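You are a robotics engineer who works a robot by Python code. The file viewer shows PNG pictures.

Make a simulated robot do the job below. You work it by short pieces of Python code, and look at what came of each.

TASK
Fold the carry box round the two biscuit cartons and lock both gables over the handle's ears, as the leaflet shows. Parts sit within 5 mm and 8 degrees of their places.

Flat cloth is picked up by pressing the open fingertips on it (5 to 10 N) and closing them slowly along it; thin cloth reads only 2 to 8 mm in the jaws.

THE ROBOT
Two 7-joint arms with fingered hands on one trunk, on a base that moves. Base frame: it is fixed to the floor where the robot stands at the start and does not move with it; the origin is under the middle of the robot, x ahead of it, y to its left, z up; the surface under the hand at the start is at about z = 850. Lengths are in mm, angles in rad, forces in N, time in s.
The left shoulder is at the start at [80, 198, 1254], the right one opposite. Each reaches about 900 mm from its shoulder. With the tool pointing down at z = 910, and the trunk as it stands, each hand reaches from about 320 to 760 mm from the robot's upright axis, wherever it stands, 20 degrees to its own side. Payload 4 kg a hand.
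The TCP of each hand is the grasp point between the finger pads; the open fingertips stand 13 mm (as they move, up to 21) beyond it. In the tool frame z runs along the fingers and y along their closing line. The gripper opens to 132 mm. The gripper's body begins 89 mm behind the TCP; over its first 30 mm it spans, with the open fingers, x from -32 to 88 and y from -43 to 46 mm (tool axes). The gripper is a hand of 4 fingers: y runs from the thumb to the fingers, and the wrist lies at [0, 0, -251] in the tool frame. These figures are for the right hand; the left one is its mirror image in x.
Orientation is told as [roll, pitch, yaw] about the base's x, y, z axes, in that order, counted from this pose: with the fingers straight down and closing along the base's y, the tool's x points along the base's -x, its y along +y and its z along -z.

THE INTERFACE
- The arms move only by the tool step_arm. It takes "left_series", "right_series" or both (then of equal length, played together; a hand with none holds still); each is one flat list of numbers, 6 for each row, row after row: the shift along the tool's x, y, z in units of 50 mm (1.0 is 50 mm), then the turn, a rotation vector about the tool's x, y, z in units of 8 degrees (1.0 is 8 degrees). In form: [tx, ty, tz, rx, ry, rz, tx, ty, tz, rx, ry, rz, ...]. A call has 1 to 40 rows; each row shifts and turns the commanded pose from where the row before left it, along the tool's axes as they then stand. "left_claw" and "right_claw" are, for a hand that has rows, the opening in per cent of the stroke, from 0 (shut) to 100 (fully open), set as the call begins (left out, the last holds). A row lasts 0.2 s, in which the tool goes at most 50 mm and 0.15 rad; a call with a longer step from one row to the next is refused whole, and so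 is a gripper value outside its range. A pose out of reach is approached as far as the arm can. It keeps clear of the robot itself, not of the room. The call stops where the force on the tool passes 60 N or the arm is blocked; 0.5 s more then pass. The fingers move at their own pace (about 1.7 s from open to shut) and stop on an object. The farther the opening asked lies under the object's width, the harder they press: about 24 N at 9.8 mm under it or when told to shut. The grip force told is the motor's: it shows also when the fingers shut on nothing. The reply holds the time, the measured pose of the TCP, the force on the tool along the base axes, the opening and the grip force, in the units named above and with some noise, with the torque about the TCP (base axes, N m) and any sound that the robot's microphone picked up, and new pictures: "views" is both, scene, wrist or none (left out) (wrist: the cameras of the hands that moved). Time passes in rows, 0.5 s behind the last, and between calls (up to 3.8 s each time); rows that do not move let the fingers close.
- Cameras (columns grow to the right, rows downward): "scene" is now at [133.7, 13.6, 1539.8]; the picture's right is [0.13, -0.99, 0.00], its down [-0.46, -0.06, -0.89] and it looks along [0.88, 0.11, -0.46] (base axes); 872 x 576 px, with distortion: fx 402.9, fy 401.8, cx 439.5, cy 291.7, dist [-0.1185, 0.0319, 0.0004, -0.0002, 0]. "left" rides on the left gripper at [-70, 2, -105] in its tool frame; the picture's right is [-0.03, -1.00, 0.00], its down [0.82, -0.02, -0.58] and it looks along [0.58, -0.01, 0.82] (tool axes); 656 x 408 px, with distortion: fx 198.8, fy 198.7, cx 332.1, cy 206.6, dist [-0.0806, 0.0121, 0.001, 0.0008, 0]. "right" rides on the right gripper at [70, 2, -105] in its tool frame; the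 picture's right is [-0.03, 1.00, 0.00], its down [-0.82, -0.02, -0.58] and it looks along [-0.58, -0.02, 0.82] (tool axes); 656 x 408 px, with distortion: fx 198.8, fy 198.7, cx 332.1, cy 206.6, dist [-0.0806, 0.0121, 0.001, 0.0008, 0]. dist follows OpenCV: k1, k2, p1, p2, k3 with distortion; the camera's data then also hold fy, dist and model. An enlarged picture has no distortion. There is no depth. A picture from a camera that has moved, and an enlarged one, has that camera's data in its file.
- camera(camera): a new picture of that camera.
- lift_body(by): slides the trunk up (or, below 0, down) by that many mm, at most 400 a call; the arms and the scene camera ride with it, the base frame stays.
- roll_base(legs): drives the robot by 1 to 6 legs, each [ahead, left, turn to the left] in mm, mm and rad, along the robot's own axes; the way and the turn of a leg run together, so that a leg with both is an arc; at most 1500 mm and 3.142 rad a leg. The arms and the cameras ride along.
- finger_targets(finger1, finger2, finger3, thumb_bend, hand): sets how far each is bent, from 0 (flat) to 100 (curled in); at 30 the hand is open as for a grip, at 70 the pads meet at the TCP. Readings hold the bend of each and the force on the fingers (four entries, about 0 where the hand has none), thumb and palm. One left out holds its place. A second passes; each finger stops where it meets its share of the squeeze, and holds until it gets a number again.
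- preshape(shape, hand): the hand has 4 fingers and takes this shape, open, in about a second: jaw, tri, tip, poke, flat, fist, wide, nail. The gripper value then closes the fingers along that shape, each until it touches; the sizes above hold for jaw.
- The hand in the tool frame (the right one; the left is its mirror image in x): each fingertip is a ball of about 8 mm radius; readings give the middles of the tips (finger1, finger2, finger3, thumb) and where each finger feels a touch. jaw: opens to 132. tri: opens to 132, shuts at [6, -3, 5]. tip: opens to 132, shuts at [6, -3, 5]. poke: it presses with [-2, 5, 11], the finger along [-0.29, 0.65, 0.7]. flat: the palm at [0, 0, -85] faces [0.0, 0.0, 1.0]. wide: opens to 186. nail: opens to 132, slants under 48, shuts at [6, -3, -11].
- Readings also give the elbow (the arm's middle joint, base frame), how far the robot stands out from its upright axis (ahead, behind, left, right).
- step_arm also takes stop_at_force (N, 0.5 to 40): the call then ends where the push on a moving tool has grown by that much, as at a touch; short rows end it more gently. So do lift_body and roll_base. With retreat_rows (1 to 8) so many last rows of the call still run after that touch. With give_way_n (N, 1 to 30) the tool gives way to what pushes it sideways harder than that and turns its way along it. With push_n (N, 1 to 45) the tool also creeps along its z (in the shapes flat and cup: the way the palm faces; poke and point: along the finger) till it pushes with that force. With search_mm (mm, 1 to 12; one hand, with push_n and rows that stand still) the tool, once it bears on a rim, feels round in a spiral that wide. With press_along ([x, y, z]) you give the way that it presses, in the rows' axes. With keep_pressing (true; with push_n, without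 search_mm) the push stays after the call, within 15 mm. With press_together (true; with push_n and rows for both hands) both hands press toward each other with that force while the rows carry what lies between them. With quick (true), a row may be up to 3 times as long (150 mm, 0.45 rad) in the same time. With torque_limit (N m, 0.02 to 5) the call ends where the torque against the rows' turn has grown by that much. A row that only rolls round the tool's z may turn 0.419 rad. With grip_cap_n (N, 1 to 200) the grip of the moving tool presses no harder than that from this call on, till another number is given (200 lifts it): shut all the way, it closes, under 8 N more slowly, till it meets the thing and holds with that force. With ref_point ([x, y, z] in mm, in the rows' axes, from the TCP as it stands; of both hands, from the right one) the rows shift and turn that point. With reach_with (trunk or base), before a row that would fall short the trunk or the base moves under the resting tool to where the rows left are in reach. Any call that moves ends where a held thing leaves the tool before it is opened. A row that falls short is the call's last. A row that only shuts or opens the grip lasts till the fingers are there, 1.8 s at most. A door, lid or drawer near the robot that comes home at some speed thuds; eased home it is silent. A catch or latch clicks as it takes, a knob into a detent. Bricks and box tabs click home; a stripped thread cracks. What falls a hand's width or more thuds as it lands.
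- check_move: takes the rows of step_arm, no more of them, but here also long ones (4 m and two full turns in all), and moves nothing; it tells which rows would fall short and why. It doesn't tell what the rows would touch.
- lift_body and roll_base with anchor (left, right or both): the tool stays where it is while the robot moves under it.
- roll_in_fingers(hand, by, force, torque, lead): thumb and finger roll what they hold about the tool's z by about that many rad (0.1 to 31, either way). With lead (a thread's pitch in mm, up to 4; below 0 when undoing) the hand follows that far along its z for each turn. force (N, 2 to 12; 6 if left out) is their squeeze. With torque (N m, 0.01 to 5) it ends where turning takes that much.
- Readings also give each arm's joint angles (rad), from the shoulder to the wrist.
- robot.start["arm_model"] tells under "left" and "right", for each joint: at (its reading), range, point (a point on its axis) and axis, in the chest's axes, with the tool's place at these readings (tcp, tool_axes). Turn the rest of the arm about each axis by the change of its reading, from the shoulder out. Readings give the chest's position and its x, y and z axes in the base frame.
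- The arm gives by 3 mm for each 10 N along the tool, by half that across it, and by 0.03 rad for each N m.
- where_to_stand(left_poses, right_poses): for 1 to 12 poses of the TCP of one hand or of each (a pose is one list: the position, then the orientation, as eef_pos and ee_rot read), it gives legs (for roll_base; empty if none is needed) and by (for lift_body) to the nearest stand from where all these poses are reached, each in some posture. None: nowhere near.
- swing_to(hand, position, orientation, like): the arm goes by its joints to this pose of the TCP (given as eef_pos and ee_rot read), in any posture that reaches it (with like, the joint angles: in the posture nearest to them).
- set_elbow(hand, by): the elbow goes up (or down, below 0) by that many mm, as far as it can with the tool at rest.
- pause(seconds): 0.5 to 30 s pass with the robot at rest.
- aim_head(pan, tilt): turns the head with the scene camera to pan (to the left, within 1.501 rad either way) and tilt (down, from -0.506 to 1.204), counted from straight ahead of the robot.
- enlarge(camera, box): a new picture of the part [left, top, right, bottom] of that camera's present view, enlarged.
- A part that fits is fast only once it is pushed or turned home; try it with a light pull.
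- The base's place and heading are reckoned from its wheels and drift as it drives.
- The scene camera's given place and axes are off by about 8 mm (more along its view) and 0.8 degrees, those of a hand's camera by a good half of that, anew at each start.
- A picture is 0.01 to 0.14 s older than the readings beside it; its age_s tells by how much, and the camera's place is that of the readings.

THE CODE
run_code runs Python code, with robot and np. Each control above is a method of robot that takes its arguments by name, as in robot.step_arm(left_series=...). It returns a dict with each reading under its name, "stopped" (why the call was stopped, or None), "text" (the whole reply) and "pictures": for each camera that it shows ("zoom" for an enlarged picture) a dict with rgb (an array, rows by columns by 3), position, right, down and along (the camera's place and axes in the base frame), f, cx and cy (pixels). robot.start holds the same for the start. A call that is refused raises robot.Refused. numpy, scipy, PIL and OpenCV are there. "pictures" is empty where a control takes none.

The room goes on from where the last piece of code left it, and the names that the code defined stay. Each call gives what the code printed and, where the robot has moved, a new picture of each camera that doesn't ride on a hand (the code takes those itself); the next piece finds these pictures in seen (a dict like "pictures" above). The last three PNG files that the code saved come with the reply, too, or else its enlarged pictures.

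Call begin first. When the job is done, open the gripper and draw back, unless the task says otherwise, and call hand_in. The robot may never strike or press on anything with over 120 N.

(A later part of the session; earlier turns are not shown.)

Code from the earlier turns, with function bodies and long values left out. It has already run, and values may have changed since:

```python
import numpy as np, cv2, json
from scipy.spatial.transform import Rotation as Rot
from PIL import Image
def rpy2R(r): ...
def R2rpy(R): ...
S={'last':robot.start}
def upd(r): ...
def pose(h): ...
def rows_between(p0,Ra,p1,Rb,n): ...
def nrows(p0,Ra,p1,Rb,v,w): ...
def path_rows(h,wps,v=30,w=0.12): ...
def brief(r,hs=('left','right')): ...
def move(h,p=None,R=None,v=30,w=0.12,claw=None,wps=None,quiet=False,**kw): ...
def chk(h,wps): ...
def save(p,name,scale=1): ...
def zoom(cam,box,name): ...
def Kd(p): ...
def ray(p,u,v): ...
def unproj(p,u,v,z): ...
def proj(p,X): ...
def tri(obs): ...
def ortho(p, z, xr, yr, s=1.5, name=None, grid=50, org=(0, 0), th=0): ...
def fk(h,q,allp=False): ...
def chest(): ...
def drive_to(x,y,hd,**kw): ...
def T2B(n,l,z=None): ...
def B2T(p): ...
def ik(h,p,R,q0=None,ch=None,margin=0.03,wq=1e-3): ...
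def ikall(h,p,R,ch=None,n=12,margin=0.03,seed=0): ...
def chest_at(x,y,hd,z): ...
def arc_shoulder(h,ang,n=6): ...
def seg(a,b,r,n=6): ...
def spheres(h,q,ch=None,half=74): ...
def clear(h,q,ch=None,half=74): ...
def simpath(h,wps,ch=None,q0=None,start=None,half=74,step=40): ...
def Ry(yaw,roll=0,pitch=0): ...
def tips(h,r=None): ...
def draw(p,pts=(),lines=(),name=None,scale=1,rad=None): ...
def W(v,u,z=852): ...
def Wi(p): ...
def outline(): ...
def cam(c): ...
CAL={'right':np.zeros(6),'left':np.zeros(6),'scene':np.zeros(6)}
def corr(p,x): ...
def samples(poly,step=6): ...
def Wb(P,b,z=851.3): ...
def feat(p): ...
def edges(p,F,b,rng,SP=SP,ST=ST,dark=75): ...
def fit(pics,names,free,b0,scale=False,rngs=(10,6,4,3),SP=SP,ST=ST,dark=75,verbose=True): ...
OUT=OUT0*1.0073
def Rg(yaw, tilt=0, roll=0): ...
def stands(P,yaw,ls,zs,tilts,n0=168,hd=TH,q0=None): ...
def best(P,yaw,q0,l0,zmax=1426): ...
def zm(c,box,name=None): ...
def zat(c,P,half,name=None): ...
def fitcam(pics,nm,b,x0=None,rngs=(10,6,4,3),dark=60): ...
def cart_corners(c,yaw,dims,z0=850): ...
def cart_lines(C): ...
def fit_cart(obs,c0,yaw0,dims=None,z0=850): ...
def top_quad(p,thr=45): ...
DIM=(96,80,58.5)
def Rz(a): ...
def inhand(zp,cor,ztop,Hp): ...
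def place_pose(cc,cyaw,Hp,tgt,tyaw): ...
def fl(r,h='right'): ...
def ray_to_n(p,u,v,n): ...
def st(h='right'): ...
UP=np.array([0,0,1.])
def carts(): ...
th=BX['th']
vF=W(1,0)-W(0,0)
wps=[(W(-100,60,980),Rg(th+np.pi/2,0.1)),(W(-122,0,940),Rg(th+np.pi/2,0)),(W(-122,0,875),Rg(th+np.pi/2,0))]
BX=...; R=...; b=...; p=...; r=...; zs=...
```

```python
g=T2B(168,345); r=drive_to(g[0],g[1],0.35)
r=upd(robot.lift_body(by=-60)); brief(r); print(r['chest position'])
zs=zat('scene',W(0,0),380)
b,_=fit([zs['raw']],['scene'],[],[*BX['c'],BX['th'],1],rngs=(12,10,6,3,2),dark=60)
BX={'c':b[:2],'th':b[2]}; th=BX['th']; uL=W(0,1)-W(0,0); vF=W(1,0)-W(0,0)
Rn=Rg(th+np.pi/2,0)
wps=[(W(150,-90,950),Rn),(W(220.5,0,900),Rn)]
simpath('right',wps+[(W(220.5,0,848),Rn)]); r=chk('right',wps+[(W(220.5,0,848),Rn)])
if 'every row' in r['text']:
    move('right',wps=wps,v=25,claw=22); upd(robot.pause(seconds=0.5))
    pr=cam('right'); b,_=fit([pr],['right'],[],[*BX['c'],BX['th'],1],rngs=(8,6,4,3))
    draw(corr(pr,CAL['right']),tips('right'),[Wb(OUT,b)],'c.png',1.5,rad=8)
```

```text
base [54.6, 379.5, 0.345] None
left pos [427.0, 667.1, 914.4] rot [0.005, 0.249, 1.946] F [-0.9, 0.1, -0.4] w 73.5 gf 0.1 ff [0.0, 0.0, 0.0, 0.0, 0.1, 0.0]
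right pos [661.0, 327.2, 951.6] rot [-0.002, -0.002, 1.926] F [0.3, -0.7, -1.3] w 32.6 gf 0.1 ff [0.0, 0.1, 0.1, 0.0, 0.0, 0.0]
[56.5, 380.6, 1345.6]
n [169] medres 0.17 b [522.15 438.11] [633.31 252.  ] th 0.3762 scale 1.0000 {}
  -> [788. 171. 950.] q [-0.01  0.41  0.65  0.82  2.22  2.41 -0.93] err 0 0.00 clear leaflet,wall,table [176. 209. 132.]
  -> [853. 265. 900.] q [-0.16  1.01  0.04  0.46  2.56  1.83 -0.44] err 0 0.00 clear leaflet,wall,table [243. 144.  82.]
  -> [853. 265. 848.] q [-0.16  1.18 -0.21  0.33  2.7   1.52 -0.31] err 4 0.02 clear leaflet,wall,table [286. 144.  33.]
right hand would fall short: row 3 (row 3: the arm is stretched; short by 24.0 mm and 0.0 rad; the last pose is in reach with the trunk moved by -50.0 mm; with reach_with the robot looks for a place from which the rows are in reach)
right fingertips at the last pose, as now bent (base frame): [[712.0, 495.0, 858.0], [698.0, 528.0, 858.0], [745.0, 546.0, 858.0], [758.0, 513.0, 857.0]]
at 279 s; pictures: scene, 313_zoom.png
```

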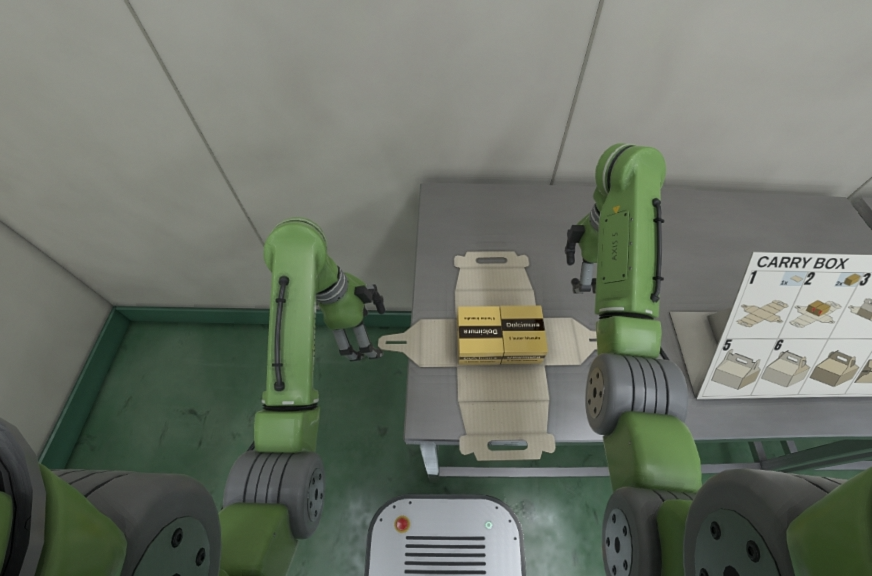

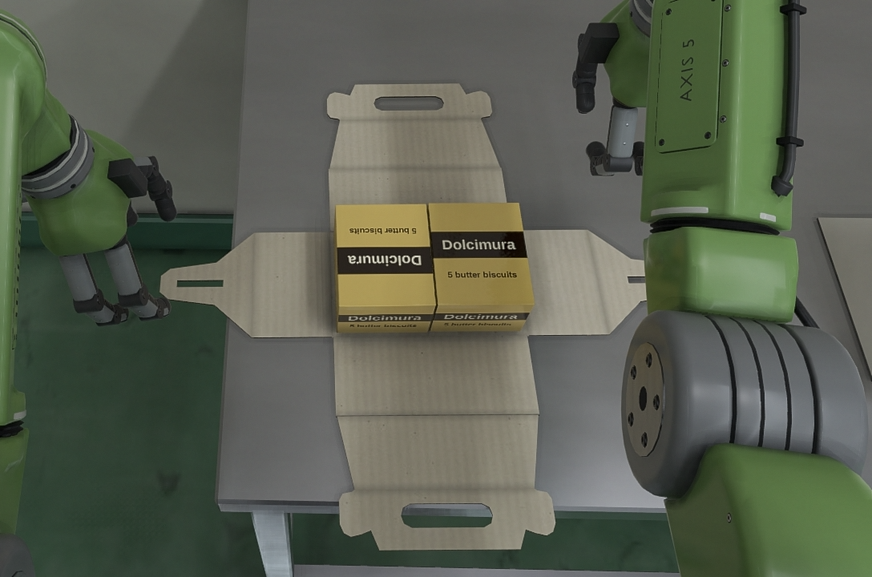

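```python
r=upd(robot.lift_body(by=-85,anchor='both')); brief(r); print(r['chest position'])
r=chk('right',wps+[(W(220.5,0,848),Rn)])
if 'every row' in r['text']:
    move('right',wps=wps,v=25,claw=22); upd(robot.pause(seconds=0.5)); st()
    pr=cam('right'); b,_=fit([pr],['right'],[],[*BX['c'],BX['th'],1],rngs=(8,6,4,3))
    draw(corr(pr,CAL['right']),tips('right'),[Wb(OUT,b)],'c.png',1.5,rad=8)
wl=[(W(150,220,930),Rg(th+np.pi/2,0.7))]
simpath('left',wl); chk('left',wl);
```

```text
left pos [426.4, 668.1, 914.8] rot [0.005, 0.249, 1.946] F [-0.4, -0.8, -0.5] w 73.5 gf 0.0 ff [0.0, 0.0, 0.0, 0.1, 0.1, 0.1]
right pos [662.5, 328.1, 951.6] rot [-0.002, -0.003, 1.926] F [-0.4, 0.2, -0.1] w 32.6 gf 0.1 ff [0.0, 0.1, 0.1, 0.0, 0.0, 0.0]
[57.8, 379.5, 1333.7]
right hand would fall short: row 3 (row 3: the arm is stretched; short by 5.0 mm and 0.0 rad; the last pose is in reach with the trunk moved by -50.0 mm; with reach_with the robot looks for a place from which the rows are in reach)
right fingertips at the last pose, as now bent (base frame): [[711.0, 493.0, 859.0], [696.0, 526.0, 859.0], [743.0, 544.0, 859.0], [756.0, 511.0, 858.0]]
  -> [771. 480. 930.] q [ 0.16  0.39  0.54  0.81  1.51 -2.24 -2.33] err 0 0.00 clear leaflet,wall,table [576. 228.  87.]
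every row is in reach
left fingertips at the last pose, as now bent (base frame): [[535.0, 691.0, 915.0], [546.0, 665.0, 939.0], [628.0, 698.0, 939.0], [618.0, 723.0, 916.0]]
at 281 s; pictures: scene
```

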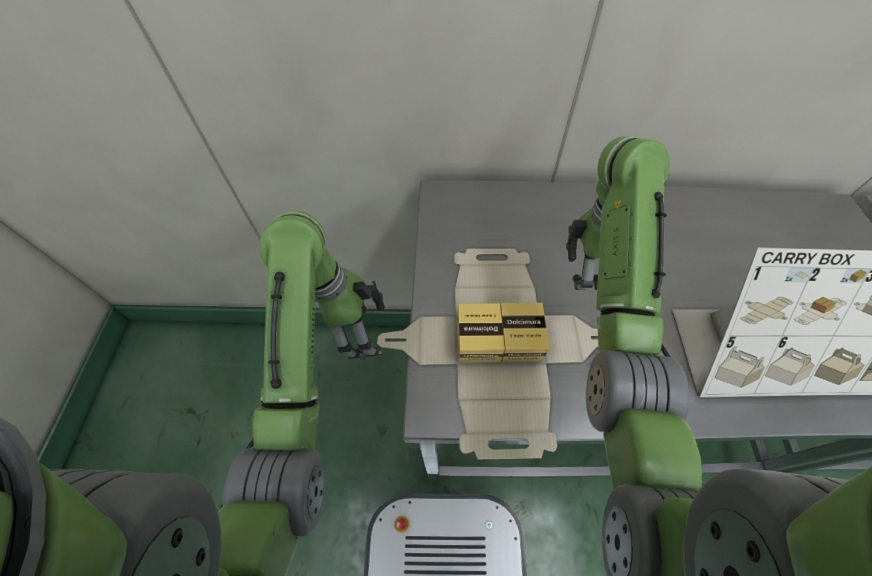

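```python
move('left',wps=wl,v=25)
move('right',wps=wps,v=25,claw=22); st()
r=upd(robot.lift_body(by=-50,anchor='both')); print(r['chest position'],r['stopped'])
r=chk('right',[(W(220.5,0,846),Rn)])
upd(robot.pause(seconds=0.5)); st()
pr=cam('right'); b,_=fit([pr],['right'],[],[*BX['c'],BX['th'],1],rngs=(8,6,4,3))
draw(corr(pr,CAL['right']),tips('right'),[Wb(OUT,b)],'c.png',1.5,rad=8);
```

```text
left pos [581.9, 696.0, 932.6] rot [-0.001, 0.703, 1.944] F [-0.4, 0.6, 1.1] w 73.5 gf 0.0 ff [0.1, 0.0, 0.0, 0.0, 0.1, 0.0]
right pos [726.8, 518.3, 900.2] rot [0.0, 0.0, 1.94] F [0.4, 1.3, 0.0] w 28.4 gf 0.0 ff [0.0, 0.1, 0.1, 0.0, 0.0, 0.1]
   q [-0.162, 0.932, 0.098, 0.578, 2.503, 1.958, -0.499] chest z 1334.2 clear [282. 146.  84.] T [852.78 263.88 900.2 ]
[58.7, 380.5, 1291.5] None
every row is in reach
right fingertips at the last pose, as now bent (base frame): [[714.0, 494.0, 856.0], [699.0, 527.0, 856.0], [741.0, 543.0, 856.0], [755.0, 510.0, 856.0]]
   q [-0.162, 0.906, 0.154, 0.686, 2.388, 2.164, -0.614] chest z 1291.6 clear [278. 147.  85.] T [852.37 264.54 900.2 ]
n [27] medres 0.06 b [519.22 434.56] [629.41 249.55] th 0.3830 scale 1.0000 {}
at 288 s; pictures: scene, c.png
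```

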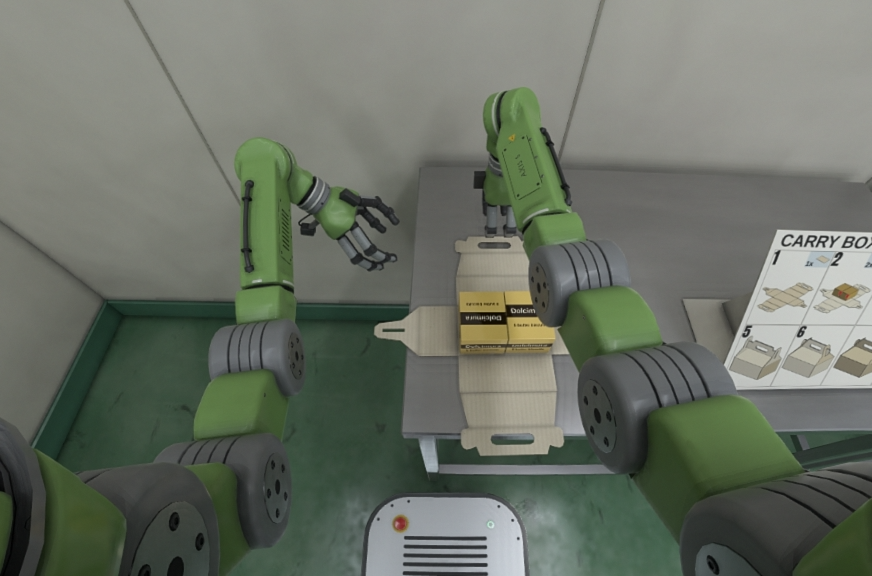

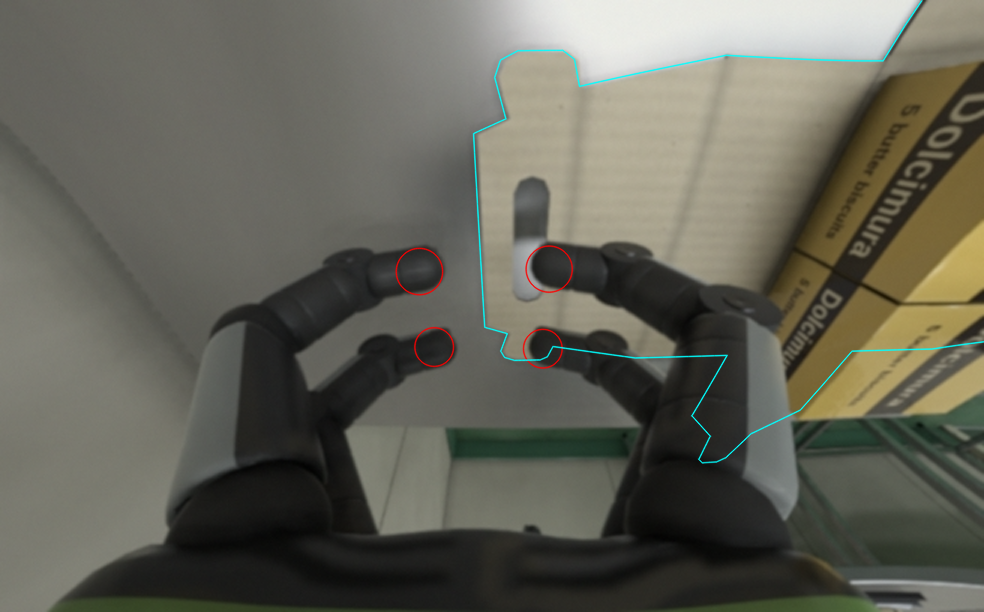

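```python
BXr={'c':b[:2].copy(),'th':b[2]}; BX=BXr; th=BX['th']; uL=W(0,1)-W(0,0); vF=W(1,0)-W(0,0); Rn=Rg(th+np.pi/2,0)
r=move('right',W(220.5,0,862),Rn,v=8,claw=15); upd(robot.pause(seconds=0.5)); fl(S['last'])
zr=zm('right',[230,90,430,270])
HOLE=np.array([(212,-28),(212,28),(209,34),(203,36.3),(197,34),(194,28),(194,-28),(197,-34),(203,-36.3),(209,-34),(212,-28)])
def holes(): return [[W(s*v,u) for v,u in HOLE] for s in (1,-1)]
draw(zr,tips('right'),outline()+holes(),'z1.png',1.5,rad=8)
zl=zat('left',W(220,0,865),70,'z2.png')
print([Wi(t) for t in tips('right')])
```

```text
right pos [724.2, 515.0, 861.0] rot [0.007, 0.001, 1.959] F [0.6, 0.4, 0.0] w 18.5 gf 0.1 ff [0.0, 0.1, 0.0, 0.0, 0.0, 0.0]
   tips [[18.7, 17.8, -11.0], [-17.7, 18.4, -11.3], [-18.1, -18.1, -10.8], [17.9, -17.7, -10.9]] bend [70.0, 70.0, 70.0, 53.0]
[array([202.65, -20.81, 872.34]), array([201.87,  15.59, 872.61]), array([238.36,  16.18, 871.85]), array([238.15, -19.82, 871.99])]
at 290 s; pictures: scene, z1.png, z2.png
```

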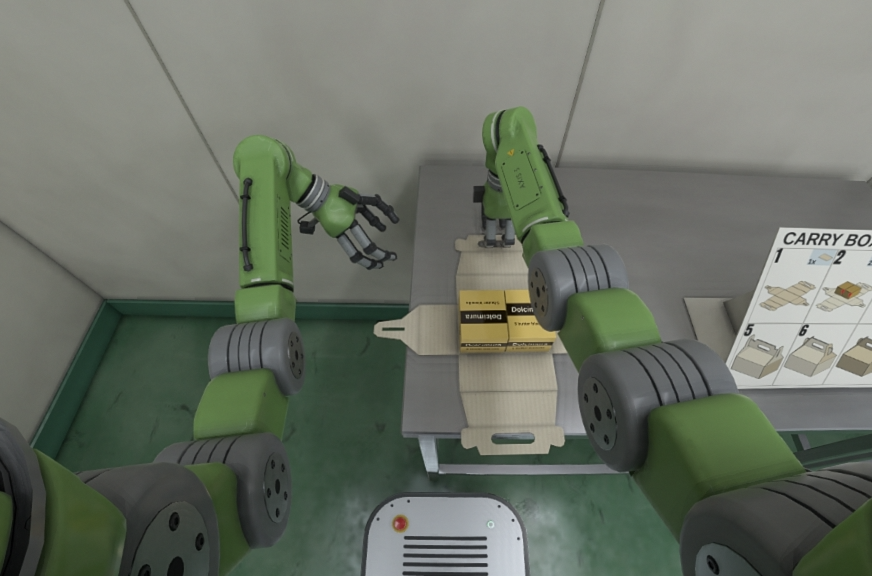

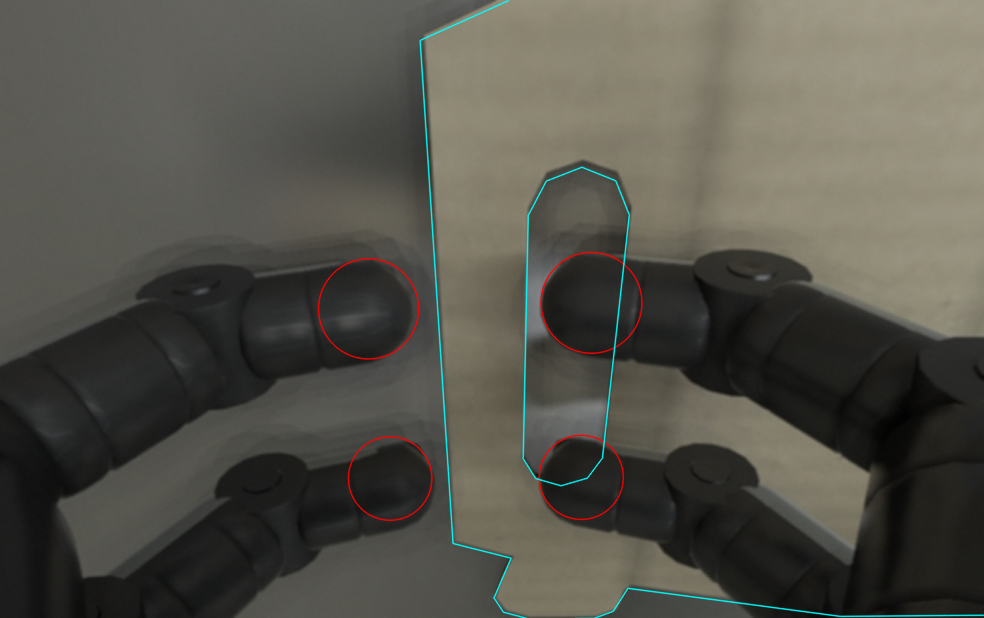

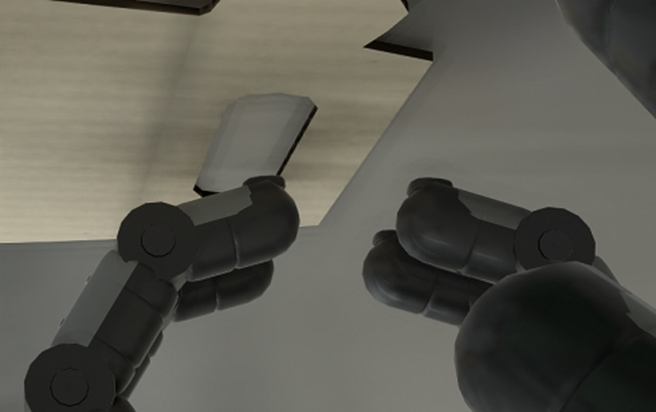

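```python
r=move('right',W(221,0,846),Rn,v=2,stop_at_force=2.5); print(r.get('right_touch'))
r=upd(robot.step_arm(right_series=[0]*6*4,push_n=3)); brief(r,('right',)); print([Wi(t) for t in tips('right')])
ims=[zat('left',W(220,0,860),50)['rgb'][::-1,::-1]]
r=upd(robot.step_arm(right_series=[0]*6*8,push_n=3,right_claw=0,grip_cap_n=5)); brief(r,('right',)); fl(r); print(r.get('right_touch'))
ims.append(zat('left',W(220,0,860),50)['rgb'][::-1,::-1])
p,R=pose('right'); PG=p.copy()
r=move('right',p+UP*10,R,v=4); fl(r)
ims.append(zat('left',W(220,0,860),50)['rgb'][::-1,::-1])
ims.append(zm('right',[230,90,430,270])['rgb'])
Image.fromarray(np.vstack([np.hstack(ims[:2]),np.hstack(ims[2:])])).save('c.png')
```

```text
right pos [724.9, 519.2, 847.5] rot [0.001, 0.002, 1.952] F [0.4, -0.3, 0.6] w 18.6 gf 0.0 ff [0.2, 0.7, 0.4, 0.0, 0.0, 0.0]
[None, [-19.4, 17.5, -3.6], [-17.1, -17.8, -3.4], None]
right pos [724.4, 518.9, 847.1] rot [0.001, 0.002, 1.952] F [-0.8, 0.1, 2.7] w 20.4 gf 0.1 ff [0.7, 1.4, 0.8, 0.0, 0.5, 0.0]
[array([204.01, -17.09, 858.16]), array([203.47,  19.31, 858.38]), array([239.97,  19.64, 857.85]), array([239.51, -16.36, 858.02])]
right pos [724.4, 518.9, 847.2] rot [-0.001, 0.002, 1.95] F [-0.8, 1.0, 1.9] w 11.0 gf 4.7 ff [3.9, 4.8, 6.3, 0.0, 1.4, 0.1]
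   tips [[18.4, 13.3, -11.0], [-18.4, 13.7, -10.9], [-17.8, -12.6, -11.0], [18.1, -12.5, -12.6]] bend [72.0, 72.0, 72.0, 57.0]
[[19.9, 8.6, -4.4], [-15.6, 9.5, -4.4], [-19.6, -9.2, -4.3], [14.6, -8.2, -4.1]]
right pos [723.3, 519.4, 855.2] rot [-0.001, 0.002, 1.95] F [1.0, 0.2, -0.7] w 11.0 gf 4.6 ff [3.1, 3.7, 5.8, 0.0, 1.3, 0.0]
   tips [[18.4, 13.3, -11.0], [-18.4, 13.7, -10.9], [-17.8, -12.6, -11.0], [17.9, -12.5, -11.4]] bend [72.0, 72.0, 72.0, 57.0]
at 296 s; pictures: scene, c.png
```

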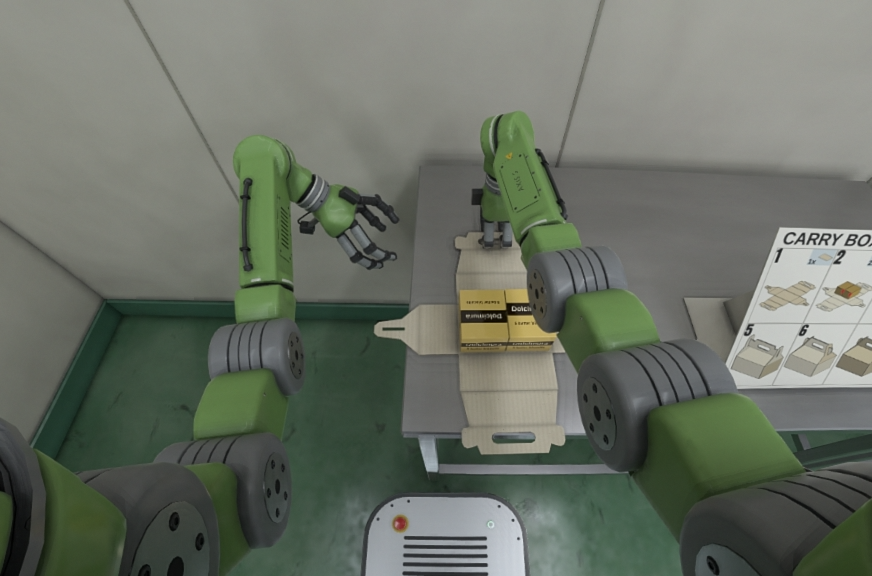

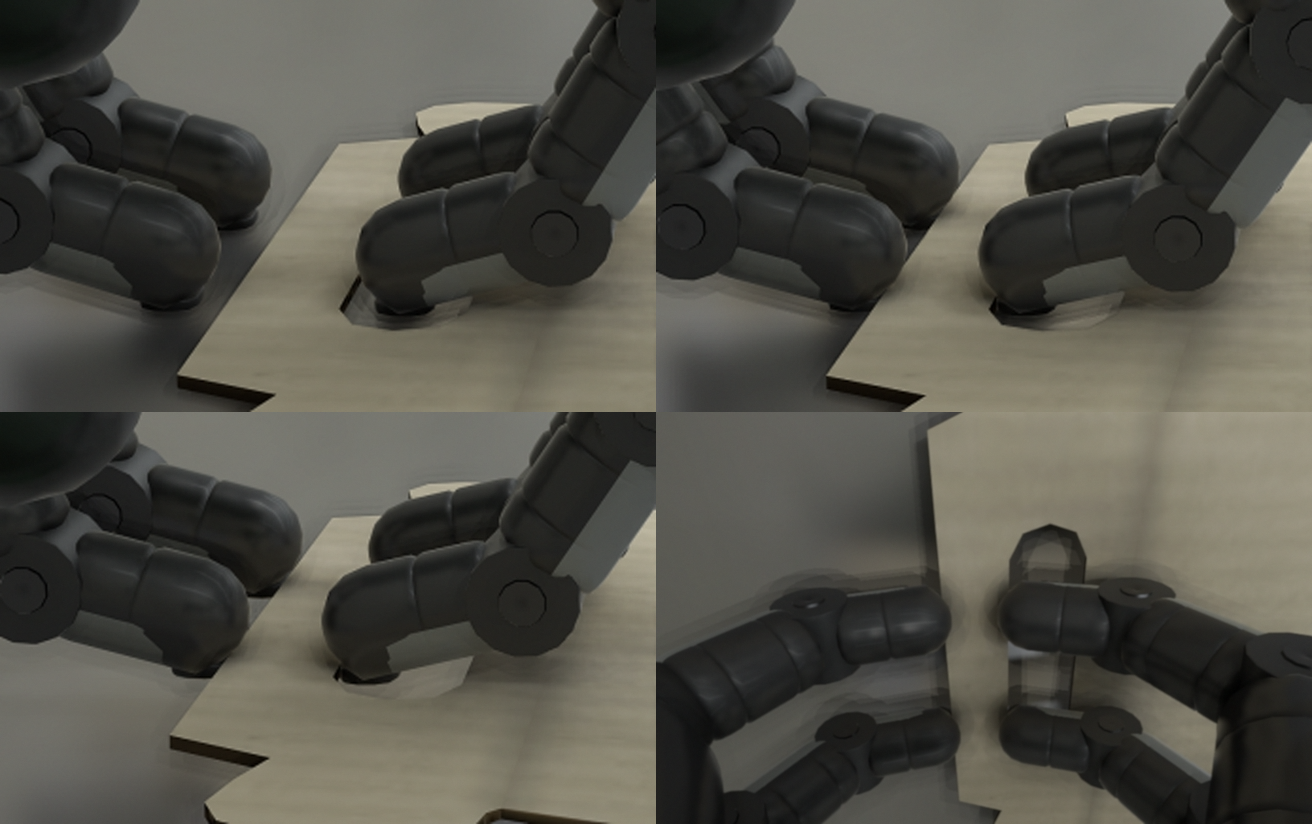

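```python
Rpin=Rg(th+np.pi/2,0.35)
wl=[(W(40,190,930),Rg(th+np.pi/2,0.5)),(W(0,126,895),Rpin),(W(0,124,878),Rpin)]
simpath('left',wl); r=chk('left',wl)
move('left',wps=wl,v=20,claw=50)
r=move('left',W(0,124,862),Rpin,v=2,stop_at_force=3); print(r.get('left_touch'))
r=upd(robot.step_arm(left_series=[0]*6*5,push_n=7,keep_pressing=True)); brief(r); print([Wi(t) for t in tips('left')])
save(cam('left'),'c.png',1.5)
```

```text
-> [657. 442. 930.] q [ 0.02 -0.19  1.04  1.22  1.66 -2.65 -1.77] err 0 0.00 clear leaflet,wall,table [525. 256.  92.]
  -> [621. 375. 895.] q [-0.25 -0.25  0.94  1.38  1.37 -2.53 -1.7 ] err 0 0.00 clear leaflet,wall,table [458. 353.  68.]
  -> [622. 373. 878.] q [-0.25 -0.23  0.88  1.4   1.31 -2.47 -1.76] err 0 0.00 clear leaflet,wall,table [456. 377.  51.]
every row is in reach
left fingertips at the last pose, as now bent (base frame): [[425.0, 547.0, 868.0], [438.0, 515.0, 880.0], [520.0, 549.0, 880.0], [508.0, 580.0, 868.0]]
left pos [473.1, 549.4, 878.7] rot [0.004, 0.347, 1.956] F [0.0, 0.9, 0.7] w 65.3 gf 0.0 ff [0.1, 0.0, 0.0, 0.0, 0.0, 0.0]
left pos [473.0, 549.3, 873.1] rot [0.004, 0.347, 1.956] F [-0.5, 0.3, 0.1] w 65.4 gf 0.1 ff [0.1, 0.0, 0.1, 0.0, 0.1, 0.0]
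STOPPED stopped in row 6 (left hand): the force on the tool changed by as much as was asked; the commanded pose now lies on the row's line, as far along as the tool got
None
left pos [472.6, 550.4, 872.2] rot [0.004, 0.34, 1.955] F [-1.2, 2.2, 6.9] w 65.5 gf 0.0 ff [5.1, 0.0, 0.0, 0.1, 1.2, 0.0]
right pos [724.5, 517.4, 855.4] rot [0.0, 0.001, 1.951] F [-0.2, 0.3, 0.1] w 10.9 gf 5.1 ff [3.0, 4.1, 6.0, 0.0, 2.1, 0.0]
[array([-40.69, 140.05, 861.26]), array([-40.65, 105.36, 873.53]), array([ 39.95, 106.57, 873.11]), array([ 41.91, 140.04, 861.26])]
at 302 s; pictures: scene, c.png
```

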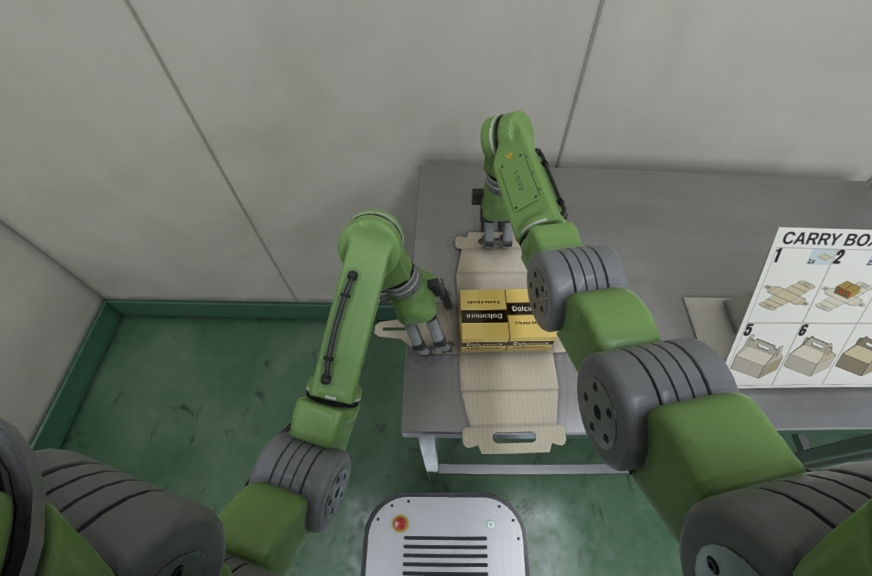

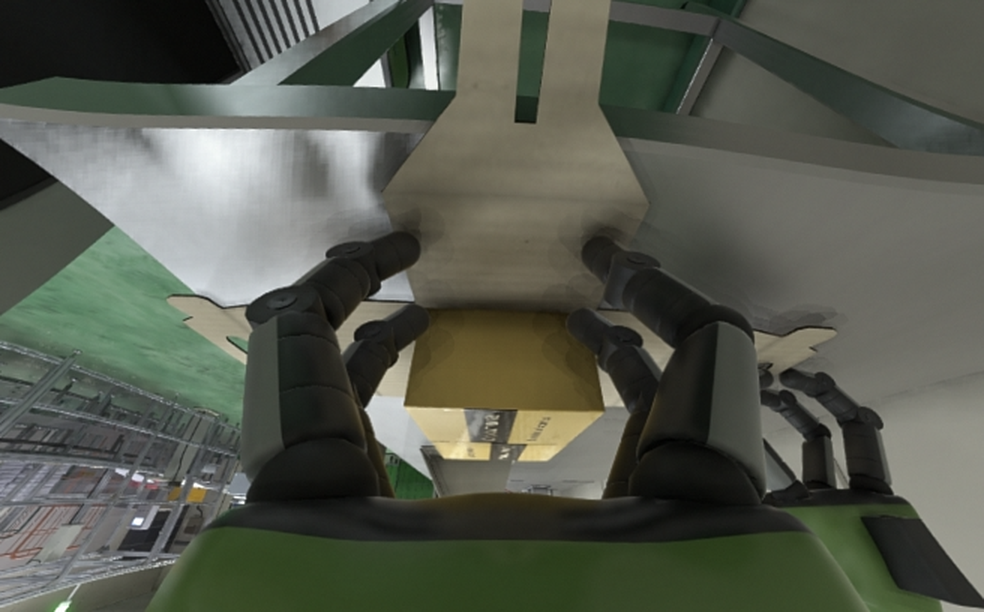

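```python
LW,LR,LB=70.0,60.4,37.2; V0=52.9
def chain(a1,a2,a3,s=1,lb=LB):
    a=np.radians([a1,a2,a3]); P=[np.array([V0,851.])]
    for L,x in zip((LW,LR,lb),a): P.append(P[-1]+L*np.array([np.cos(x),np.sin(x)]))
    P=np.array(P); P[:,0]*=s; return P
def nailpose(a1,a2,a3,s=1):
    P=chain(a1,a2,a3,s)[-1]; Q=Rot.from_rotvec(-s*np.radians(a3)*uL).as_matrix()
    return W(P[0],0,P[1])+Q@(vF*1.0*s+uL*1.0-UP*3.8),Q@Rn
def flap_lines(a1,a2,a3,s=1):
    P=chain(a1,a2,a3,s,46); Ls=[]
    e=(P[3]-P[2])/46
    for k in (1,-1):
        Ls.append([W(P[0,0],k*85.6,P[0,1]),W(P[1,0],k*85.6,P[1,1]),W(P[2,0],k*73,P[2,1])]+[W(*(lambda q:(q[0],k*u,q[1]))(P[2]+e*d)) for d,u in ((3,82.6),(8,85.6),(26,85.6),(33.2,82.6),(35.8,76.5),(31.2,61),(45.8,55.4),(45.8,0))])
    Ls+= [[W(P[1,0],85.6,P[1,1]),W(P[1,0],-85.6,P[1,1])],[W(P[2,0],73,P[2,1]),W(P[2,0],-73,P[2,1])]]
    return Ls
def fpath(A0,A1,n,s=1): return [nailpose(*(np.array(A0)+(np.array(A1)-np.array(A0))*i/n),s) for i in range(1,n+1)]
full=fpath((3,4,2),(90,126,72),9)+fpath((90,126,72),(90,149,72),2)
simpath('right',full,half=14)
r=move('right',wps=fpath((3,4,2),(25,35,20),10),v=10,w=0.1,stop_at_force=6); fl(r); brief(r,('left',))
zs=zat('scene',W(130,0,900),190); draw(zs,[],flap_lines(25,35,20),'z1.png')
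draw(corr(cam('right'),CAL['right']),[],flap_lines(25,35,20),'c.png',1.5);
```

```text
-> [846. 264. 887.] q [-0.17  0.66  0.25  0.97  2.39  2.11 -0.59] err 0 0.00 clear leaflet,wall,table [277. 182.  57.]
  -> [836. 264. 917.] q [-0.19  0.48  0.36  1.19  2.35  2.15 -0.61] err 0 0.00 clear leaflet,wall,table [278. 206. 110.]
  -> [820. 263. 943.] q [-0.2   0.33  0.43  1.4   2.33  2.14 -0.6 ] err 0 0.00 clear leaflet,wall,table [282. 229. 122.]
  -> [800. 261. 967.] q [-0.22  0.19  0.47  1.6   2.33  2.09 -0.56] err 0 0.00 clear leaflet,wall,table [286. 258. 102.]
  -> [776. 260. 985.] q [-0.25  0.05  0.48  1.8   2.34  1.99 -0.5 ] err 0 0.00 clear leaflet,wall,table [281. 285.  83.]
  -> [749. 258. 999.] q [-0.28 -0.09  0.46  1.99  2.37  1.84 -0.41] err 0 0.00 clear leaflet,wall,table [273. 313.  96.]
  -> [ 720.  256. 1006.] q [-0.33 -0.23  0.4   2.16  2.4   1.63 -0.27] err 0 0.00 clear leaflet,wall,table [268. 343. 140.]
  -> [ 691.  254. 1009.] q [-0.39 -0.37  0.31  2.29  2.41  1.37 -0.08] err 0 0.00 clear leaflet,wall,table [266. 373. 161.]
  -> [ 662.  253. 1005.] q [-0.46 -0.5   0.2   2.37  2.33  1.07  0.19] err 0 0.00 clear leaflet,wall,table [266. 404. 143.]
  -> [653. 252. 997.] q [-0.48 -0.52  0.17  2.38  2.3   1.04  0.24] err 0 0.00 clear leaflet,wall,table [266. 413. 134.]
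  -> [646. 252. 987.] q [-0.5  -0.54  0.15  2.38  2.27  1.01  0.3 ] err 0 0.00 clear leaflet,wall,table [266. 420. 125.]
right pos [716.1, 515.6, 893.7] rot [-0.209, 0.001, 1.951] F [-1.1, -0.3, -0.2] w 0.0 gf 4.3 ff [0.1, 0.0, 0.1, 0.0, 0.0, 0.1]
STOPPED stopped in row 7 (right hand): the held thing left the tool; the commanded pose is now the measured one
   tips [[18.2, 7.8, -10.4], [-18.6, 6.1, -10.0], [-17.4, -7.4, -9.8], [18.1, -6.9, -10.1]] bend [75.0, 75.0, 75.0, 84.0]
left pos [472.5, 550.1, 872.5] rot [0.01, 0.345, 1.956] F [-0.8, 1.5, 6.8] w 65.4 gf 0.1 ff [6.9, 0.0, 0.0, 0.0, 0.3, 0.0]
STOPPED stopped in row 7 (right hand): the held thing left the tool; the commanded pose is now the measured one
at 304 s; pictures: scene, z1.png, c.png
```

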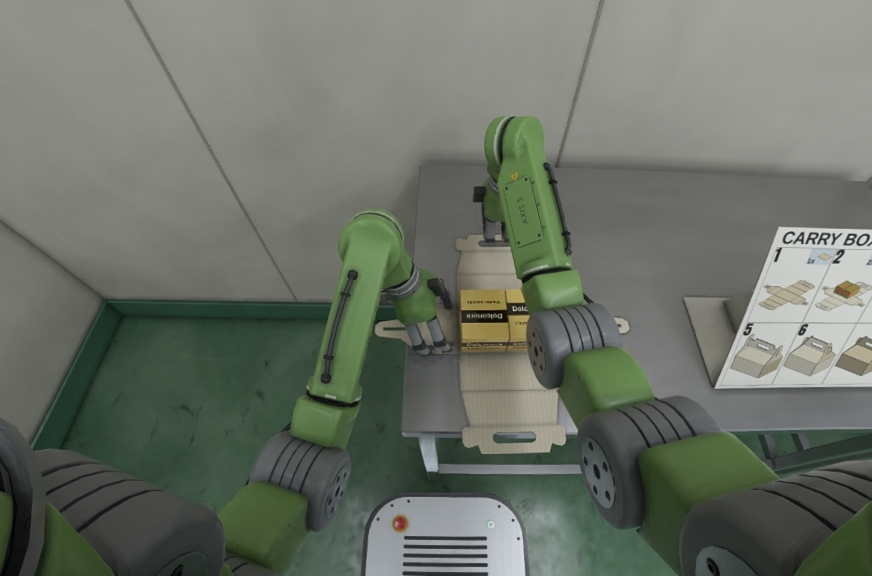

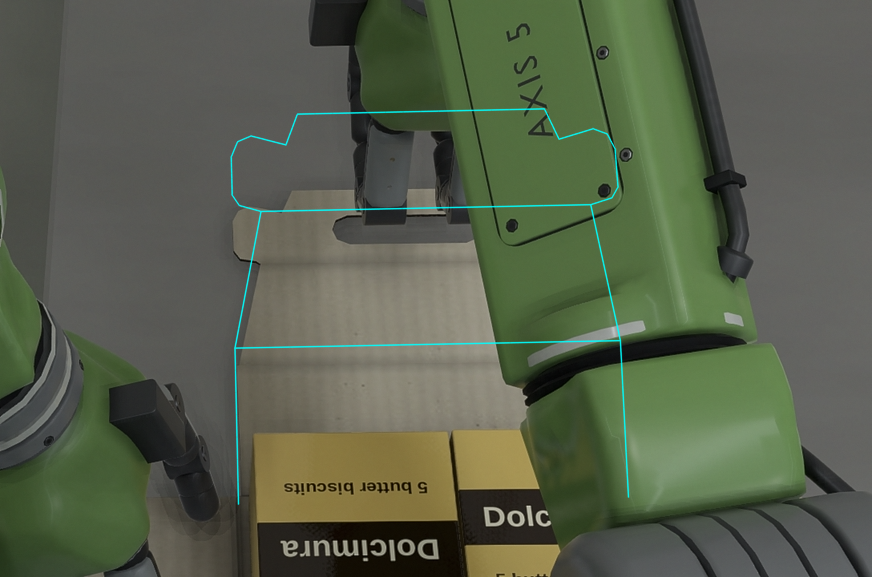

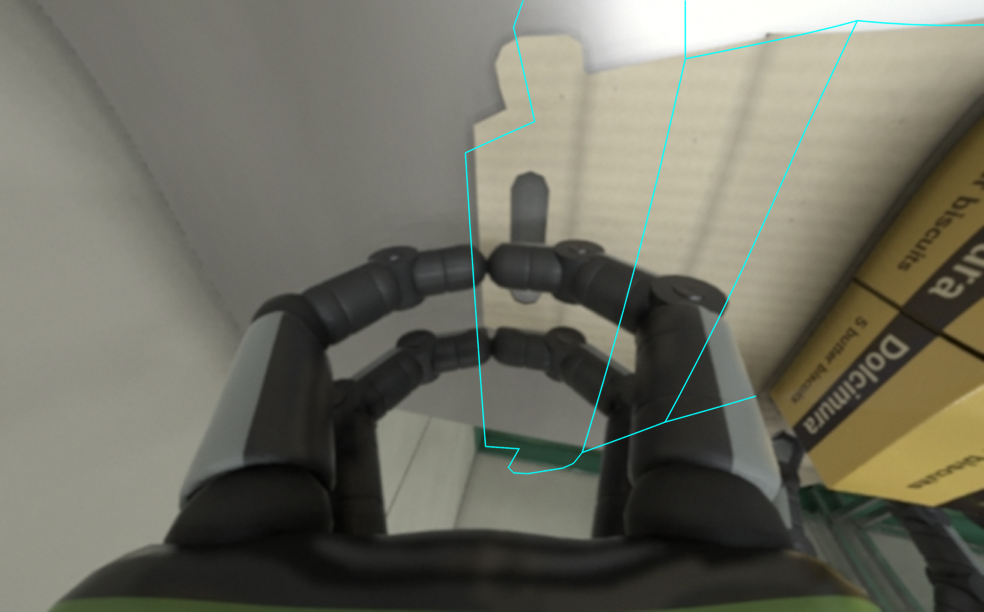

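```python
p,R=pose('right')
move('right',wps=[(p+UP*40,R),(W(120,-60,990),Rn)],v=25,claw=50)
r=upd(robot.preshape(shape='jaw',hand='right'))
r=upd(robot.roll_base(legs=[[-190,-60,0]],anchor='left')); brief(r); print(r['robot x, y, heading'],r['chest position'],r['left_joint angles'])
def Rv(a,yaw=np.pi/2):  # tool tilted about the box's long axis; a>0: wrist toward the robot
    return Rot.from_rotvec(-np.radians(a)*uL).as_matrix()@Ry(th+yaw)
def tip_pose(v,z,u,a,half,side=-1,tz=5):
    # put the fingertip pair on the given side (-1: toward the robot) at (v,u,z)
    R=Rv(a); y=R[:,1]*np.sign(R[:,1]@vF+1e-9) if abs(a)<89 else None
    return W(v,u,z)-side*half*y-tz*R[:,2],R
wps=[(W(-200,-60,980),Rv(25)),tip_pose(-262,880,-60,50,41),tip_pose(-262,836,-60,50,41),tip_pose(-216,836,-60,50,41),tip_pose(-160,950,-60,50,41),tip_pose(-60,980,-60,40,41),tip_pose(0,970,-60,40,41)]
simpath('right',wps,half=41); chk('right',wps);
```

```text
right pos [652.8, 426.0, 992.2] rot [-0.001, -0.005, 1.951] F [0.0, -0.2, -0.2] w 66.2 gf 0.0 ff [0.1, 0.0, 0.0, 0.0, 0.1, 0.1]
left pos [472.2, 550.0, 872.4] rot [0.007, 0.346, 1.959] F [0.4, 0.3, 6.8] w 65.7 gf 0.1 ff [7.2, 0.1, 0.0, 0.0, 0.1, 0.1]
right pos [491.6, 305.5, 991.9] rot [0.0, -0.006, 1.954] F [-0.6, 0.0, 0.1] w 131.8 gf 0.0 ff [0.0, 0.0, 0.0, 0.0, 0.0, 0.0]
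[-110.6, 256.9, 0.352] [-102.8, 257.6, 1299.8] [-0.066, 0.634, 0.278, 0.846, 1.077, -2.124, -2.251]
  -> [434. 177. 980.] q [-0.3  -0.44  0.91  1.9   2.01  2.53 -0.81] err 0 0.00 clear leaflet,wall,table [190. 501. 176.]
  -> [394. 174. 915.] q [-0.51 -0.71  0.31  2.32  2.37  1.35  0.11] err 0 0.00 clear leaflet,wall,table [282. 617. 158.]
  -> [394. 174. 871.] q [-0.51 -0.69  0.23  2.24  2.39  1.19  0.23] err 0 0.00 clear leaflet,wall,table [273. 650. 999.]
  -> [440. 177. 871.] q [-0.4  -0.56  0.26  2.13  2.48  1.2   0.09] err 0 0.00 clear leaflet,wall,table [248. 605.  71.]
  -> [496. 181. 985.] q [-0.32 -0.4   0.53  2.12  2.41  1.68 -0.28] err 0 0.00 clear leaflet,wall,table [250. 549. 100.]
  -> [ 601.  188. 1010.] q [-0.22  0.03  0.63  1.65  2.36  1.99 -0.52] err 0 0.00 clear leaflet,wall,table [219. 439. 174.]
  -> [ 661.  191. 1000.] q [-0.19  0.23  0.53  1.46  2.45  1.84 -0.45] err 0 0.00 clear leaflet,wall,table [207. 379. 190.]
every row is in reach
right fingertips at the last pose, as now bent (base frame): [[526.0, 353.0, 948.0], [512.0, 386.0, 948.0], [618.0, 429.0, 1044.0], [631.0, 395.0, 1043.0]]
at 313 s; pictures: scene
```

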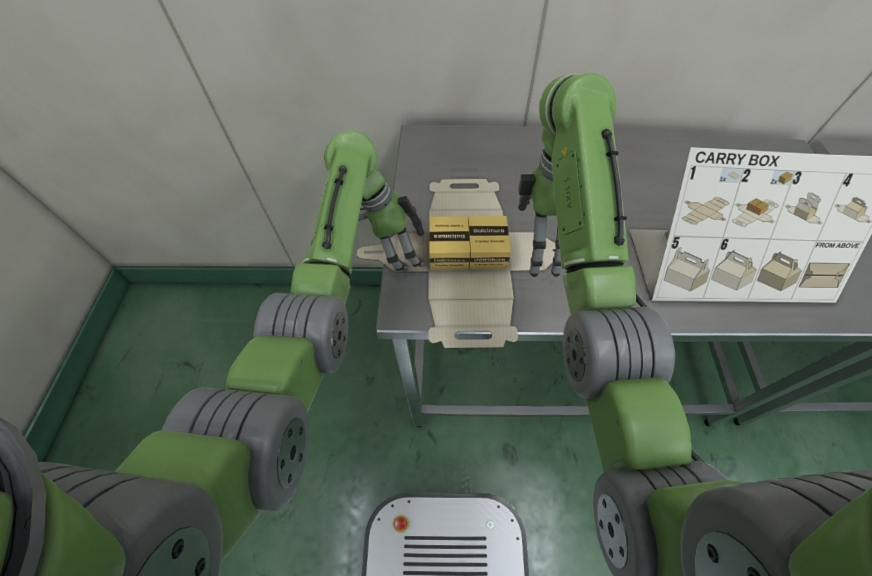

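```python
def setbox(b):
    global BX,th,uL,vF,Rn
    BX={'c':np.array(b[:2],float),'th':float(b[2])}; th=BX['th']; uL=W(0,1)-W(0,0); vF=W(1,0)-W(0,0); Rn=Rg(th+np.pi/2,0)
zs=zat('scene',W(0,0),380)
b,_=fit([zs['raw']],['scene'],[],[*BX['c'],BX['th'],1],rngs=(8,6,3,2),dark=60); setbox(b)
wps=[(W(-200,-60,980),Rv(25)),tip_pose(-262,880,-60,50,41)]
move('right',wps=wps,v=25,claw=50); upd(robot.pause(seconds=0.5)); fl(S['last'])
pr=cam('right'); b,_=fit([pr],['right'],[],[*BX['c'],BX['th'],1],rngs=(8,6,4,3))
draw(corr(pr,CAL['right']),tips('right'),[Wb(OUT,b)],'c.png',1.5,rad=8)
zs=zat('scene',W(-120,0),260); draw(zs,tips('right'),outline(),'z1.png',rad=8); print([Wi(t) for t in tips('right')])
```

```text
n [123] medres 0.18 b [523.87 441.15] [635.9  254.35] th 0.3838 scale 1.0000 {}
right pos [325.2, 296.2, 913.7] rot [-0.87, 0.002, 1.951] F [0.1, 0.3, -0.4] w 66.3 gf 0.1 ff [0.0, 0.1, 0.0, 0.0, 0.1, 0.0]
   tips [[18.1, 41.0, 5.0], [-18.2, 40.6, 4.9], [-18.3, -41.3, 4.9], [19.1, -41.1, 6.3]] bend [50.0, 50.0, 50.0, 50.0]
n [65] medres 0.22 b [529.02 445.46] [642.14 256.83] th 0.3806 scale 1.0000 {}
[array([-261.17,  -78.46,  879.35]), array([-260.9 ,  -42.16,  879.54]), array([-208.02,  -41.88,  942.08]), array([-207.18,  -79.29,  941.22])]
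at 316 s; pictures: scene, c.png, z1.png
```

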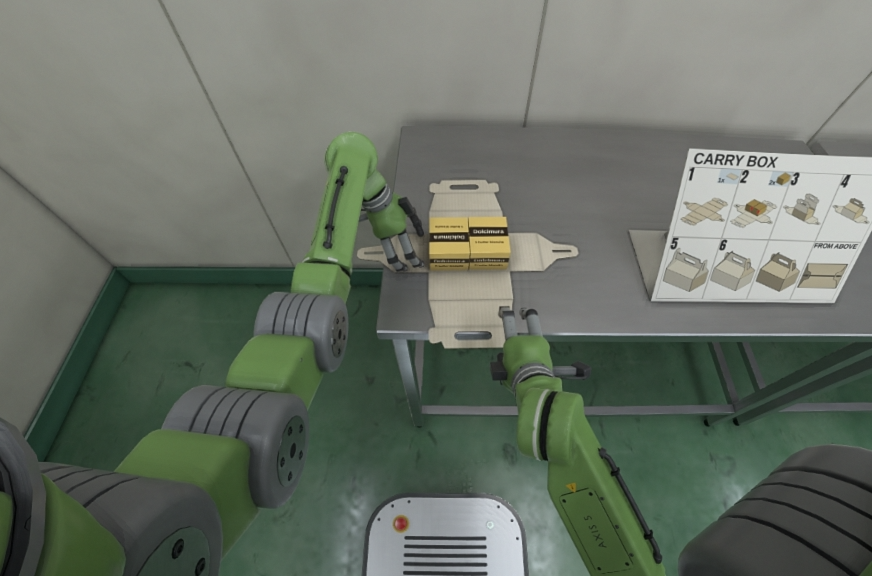

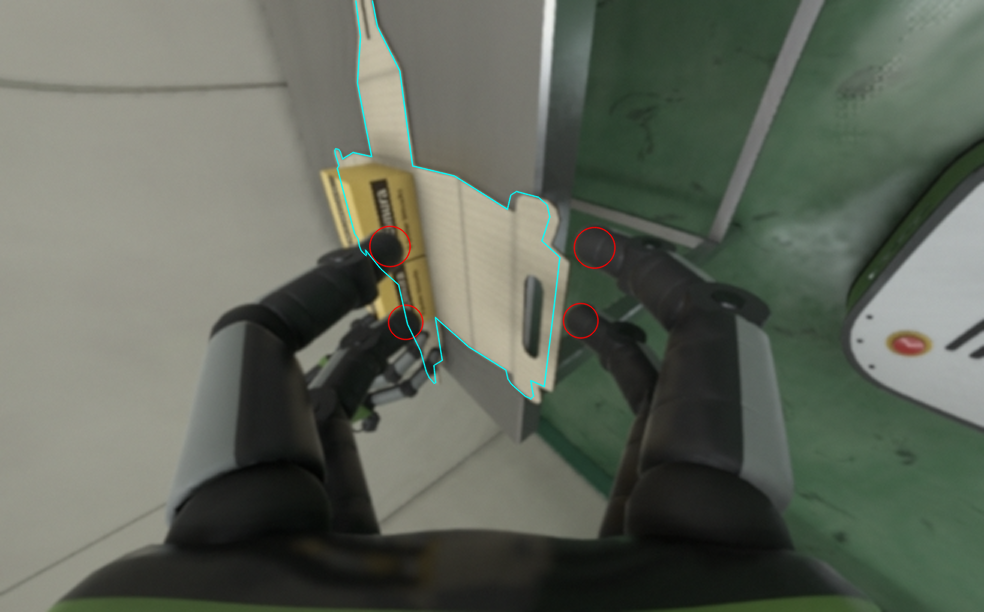

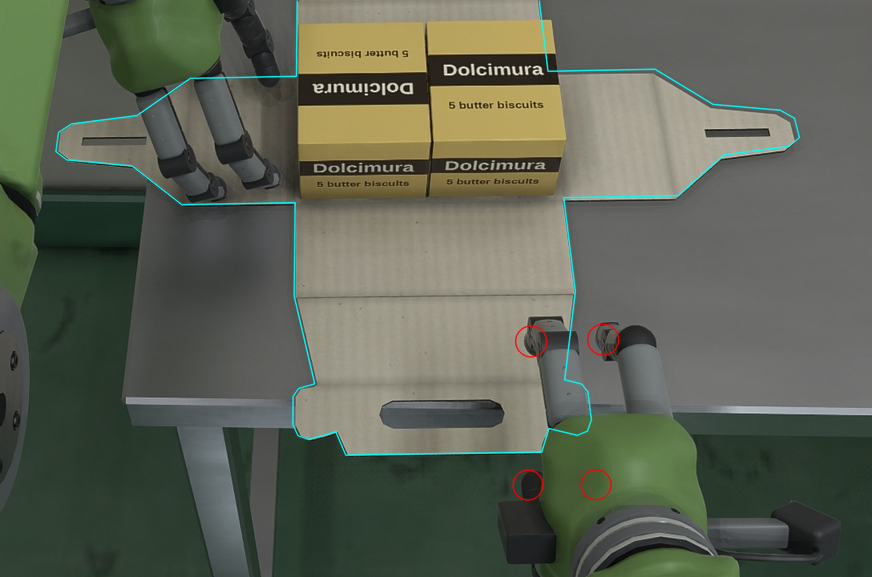

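```python
for uv in [(125,398),(285,400),(720,406),(860,408)]: print(Wi(unproj(zs,*uv,850)))
prc=corr(pr,CAL['right'])
for uv in [(543,100),(537,180),(517,430),(549,100),(544,180),(568,262),(552,388)]: print(Wi(unproj(prc,uv[0]/1.5,uv[1]/1.5,850)))
```

```text
[-189.93  183.97  850.  ]
[-192.92   90.16  850.  ]
[-201.29 -161.11  850.  ]
[-203.99 -240.81  850.  ]
[-202.16 -129.8   850.  ]
[-201.    -91.29  850.  ]
[-194.51  152.9   850.  ]
[-206.09 -129.74  850.  ]
[-206.19  -92.05  850.  ]
[-228.69  -50.82  850.  ]
[-229.97   55.37  850.  ]
at 316 s; pictures: none, as the robot has not moved
```

```python
def arc_pt(al,rad,off=9):
    a=np.radians(al); return (-(V0+rad*np.cos(a)+off*np.sin(a)), 851+rad*np.sin(a)-off*np.cos(a))
r=move('right',wps=[tip_pose(-252,836,-60,50,41)],v=12,stop_at_force=5)
r=move('right',wps=[tip_pose(-217,836,-60,50,41)],v=5,stop_at_force=3); print([Wi(t) for t in tips('right')][:2])
ims=[corr(cam('right'),CAL['right'])['rgb']]
if not r['stopped']:
    r=move('right',wps=[tip_pose(*arc_pt(al,rad),-60,50,41) for al,rad in ((2,163),(8,160),(15,150),(25,135))],v=6,stop_at_force=6)
    r=upd(robot.pause(seconds=2)); print(r['right_mean force'],r.get('right_touch'))
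    ims.append(draw(corr(cam('right'),CAL['right']),[],flap_lines(25,25,25,-1)))
    r=move('right',wps=[tip_pose(*arc_pt(al,rad),-60,50,41) for al,rad in ((35,122),(45,112))],v=6,stop_at_force=6)
    r=upd(robot.pause(seconds=2)); print(r['right_mean force'],r.get('right_touch'),r['right_finger forces'])
    ims.append(draw(corr(cam('right'),CAL['right']),[],flap_lines(45,45,45,-1)))
    ims.append(draw(corr(cam('left'),CAL['left']),[],flap_lines(45,45,45,-1)))
    Image.fromarray(np.vstack([np.hstack(ims[:2]),np.hstack(ims[2:])])).save('c.png')
zs=zat('scene',W(-100,0,900),220); draw(zs,[],flap_lines(45,45,45,-1),'z1.png');
```

```text
right pos [332.1, 299.8, 869.4] rot [-0.874, -0.001, 1.959] F [0.4, 0.0, -0.3] w 66.3 gf 0.1 ff [0.0, 0.1, 0.1, 0.1, 0.0, 0.0]
right pos [366.7, 312.4, 872.5] rot [-0.874, -0.001, 1.959] F [0.0, 0.8, -0.4] w 66.3 gf 0.1 ff [0.0, 0.0, 0.0, 0.0, 0.0, 0.0]
[array([-216.34,  -78.71,  837.83]), array([-216.33,  -42.41,  838.24])]
right pos [401.0, 327.8, 934.1] rot [-0.873, -0.002, 1.95] F [-1.5, -0.6, -0.7] w 66.3 gf 0.2 ff [0.4, 0.6, 0.0, 0.1, 0.0, 0.1]
[-0.34, -0.14, -0.68] [None, [-18.3, 33.7, 2.8], None, None]
right pos [439.4, 340.4, 957.2] rot [-0.875, -0.002, 1.948] F [-1.4, -0.8, -0.7] w 66.3 gf 0.0 ff [0.0, 0.9, 0.0, 0.0, 0.1, 0.1]
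[-0.58, -0.33, -0.41] [None, [-18.5, 34.5, 7.0], None, None] [0.0, 0.8, 0.0, 0.0, 0.0, 0.0]
at 331 s; pictures: scene, c.png, z1.png
```

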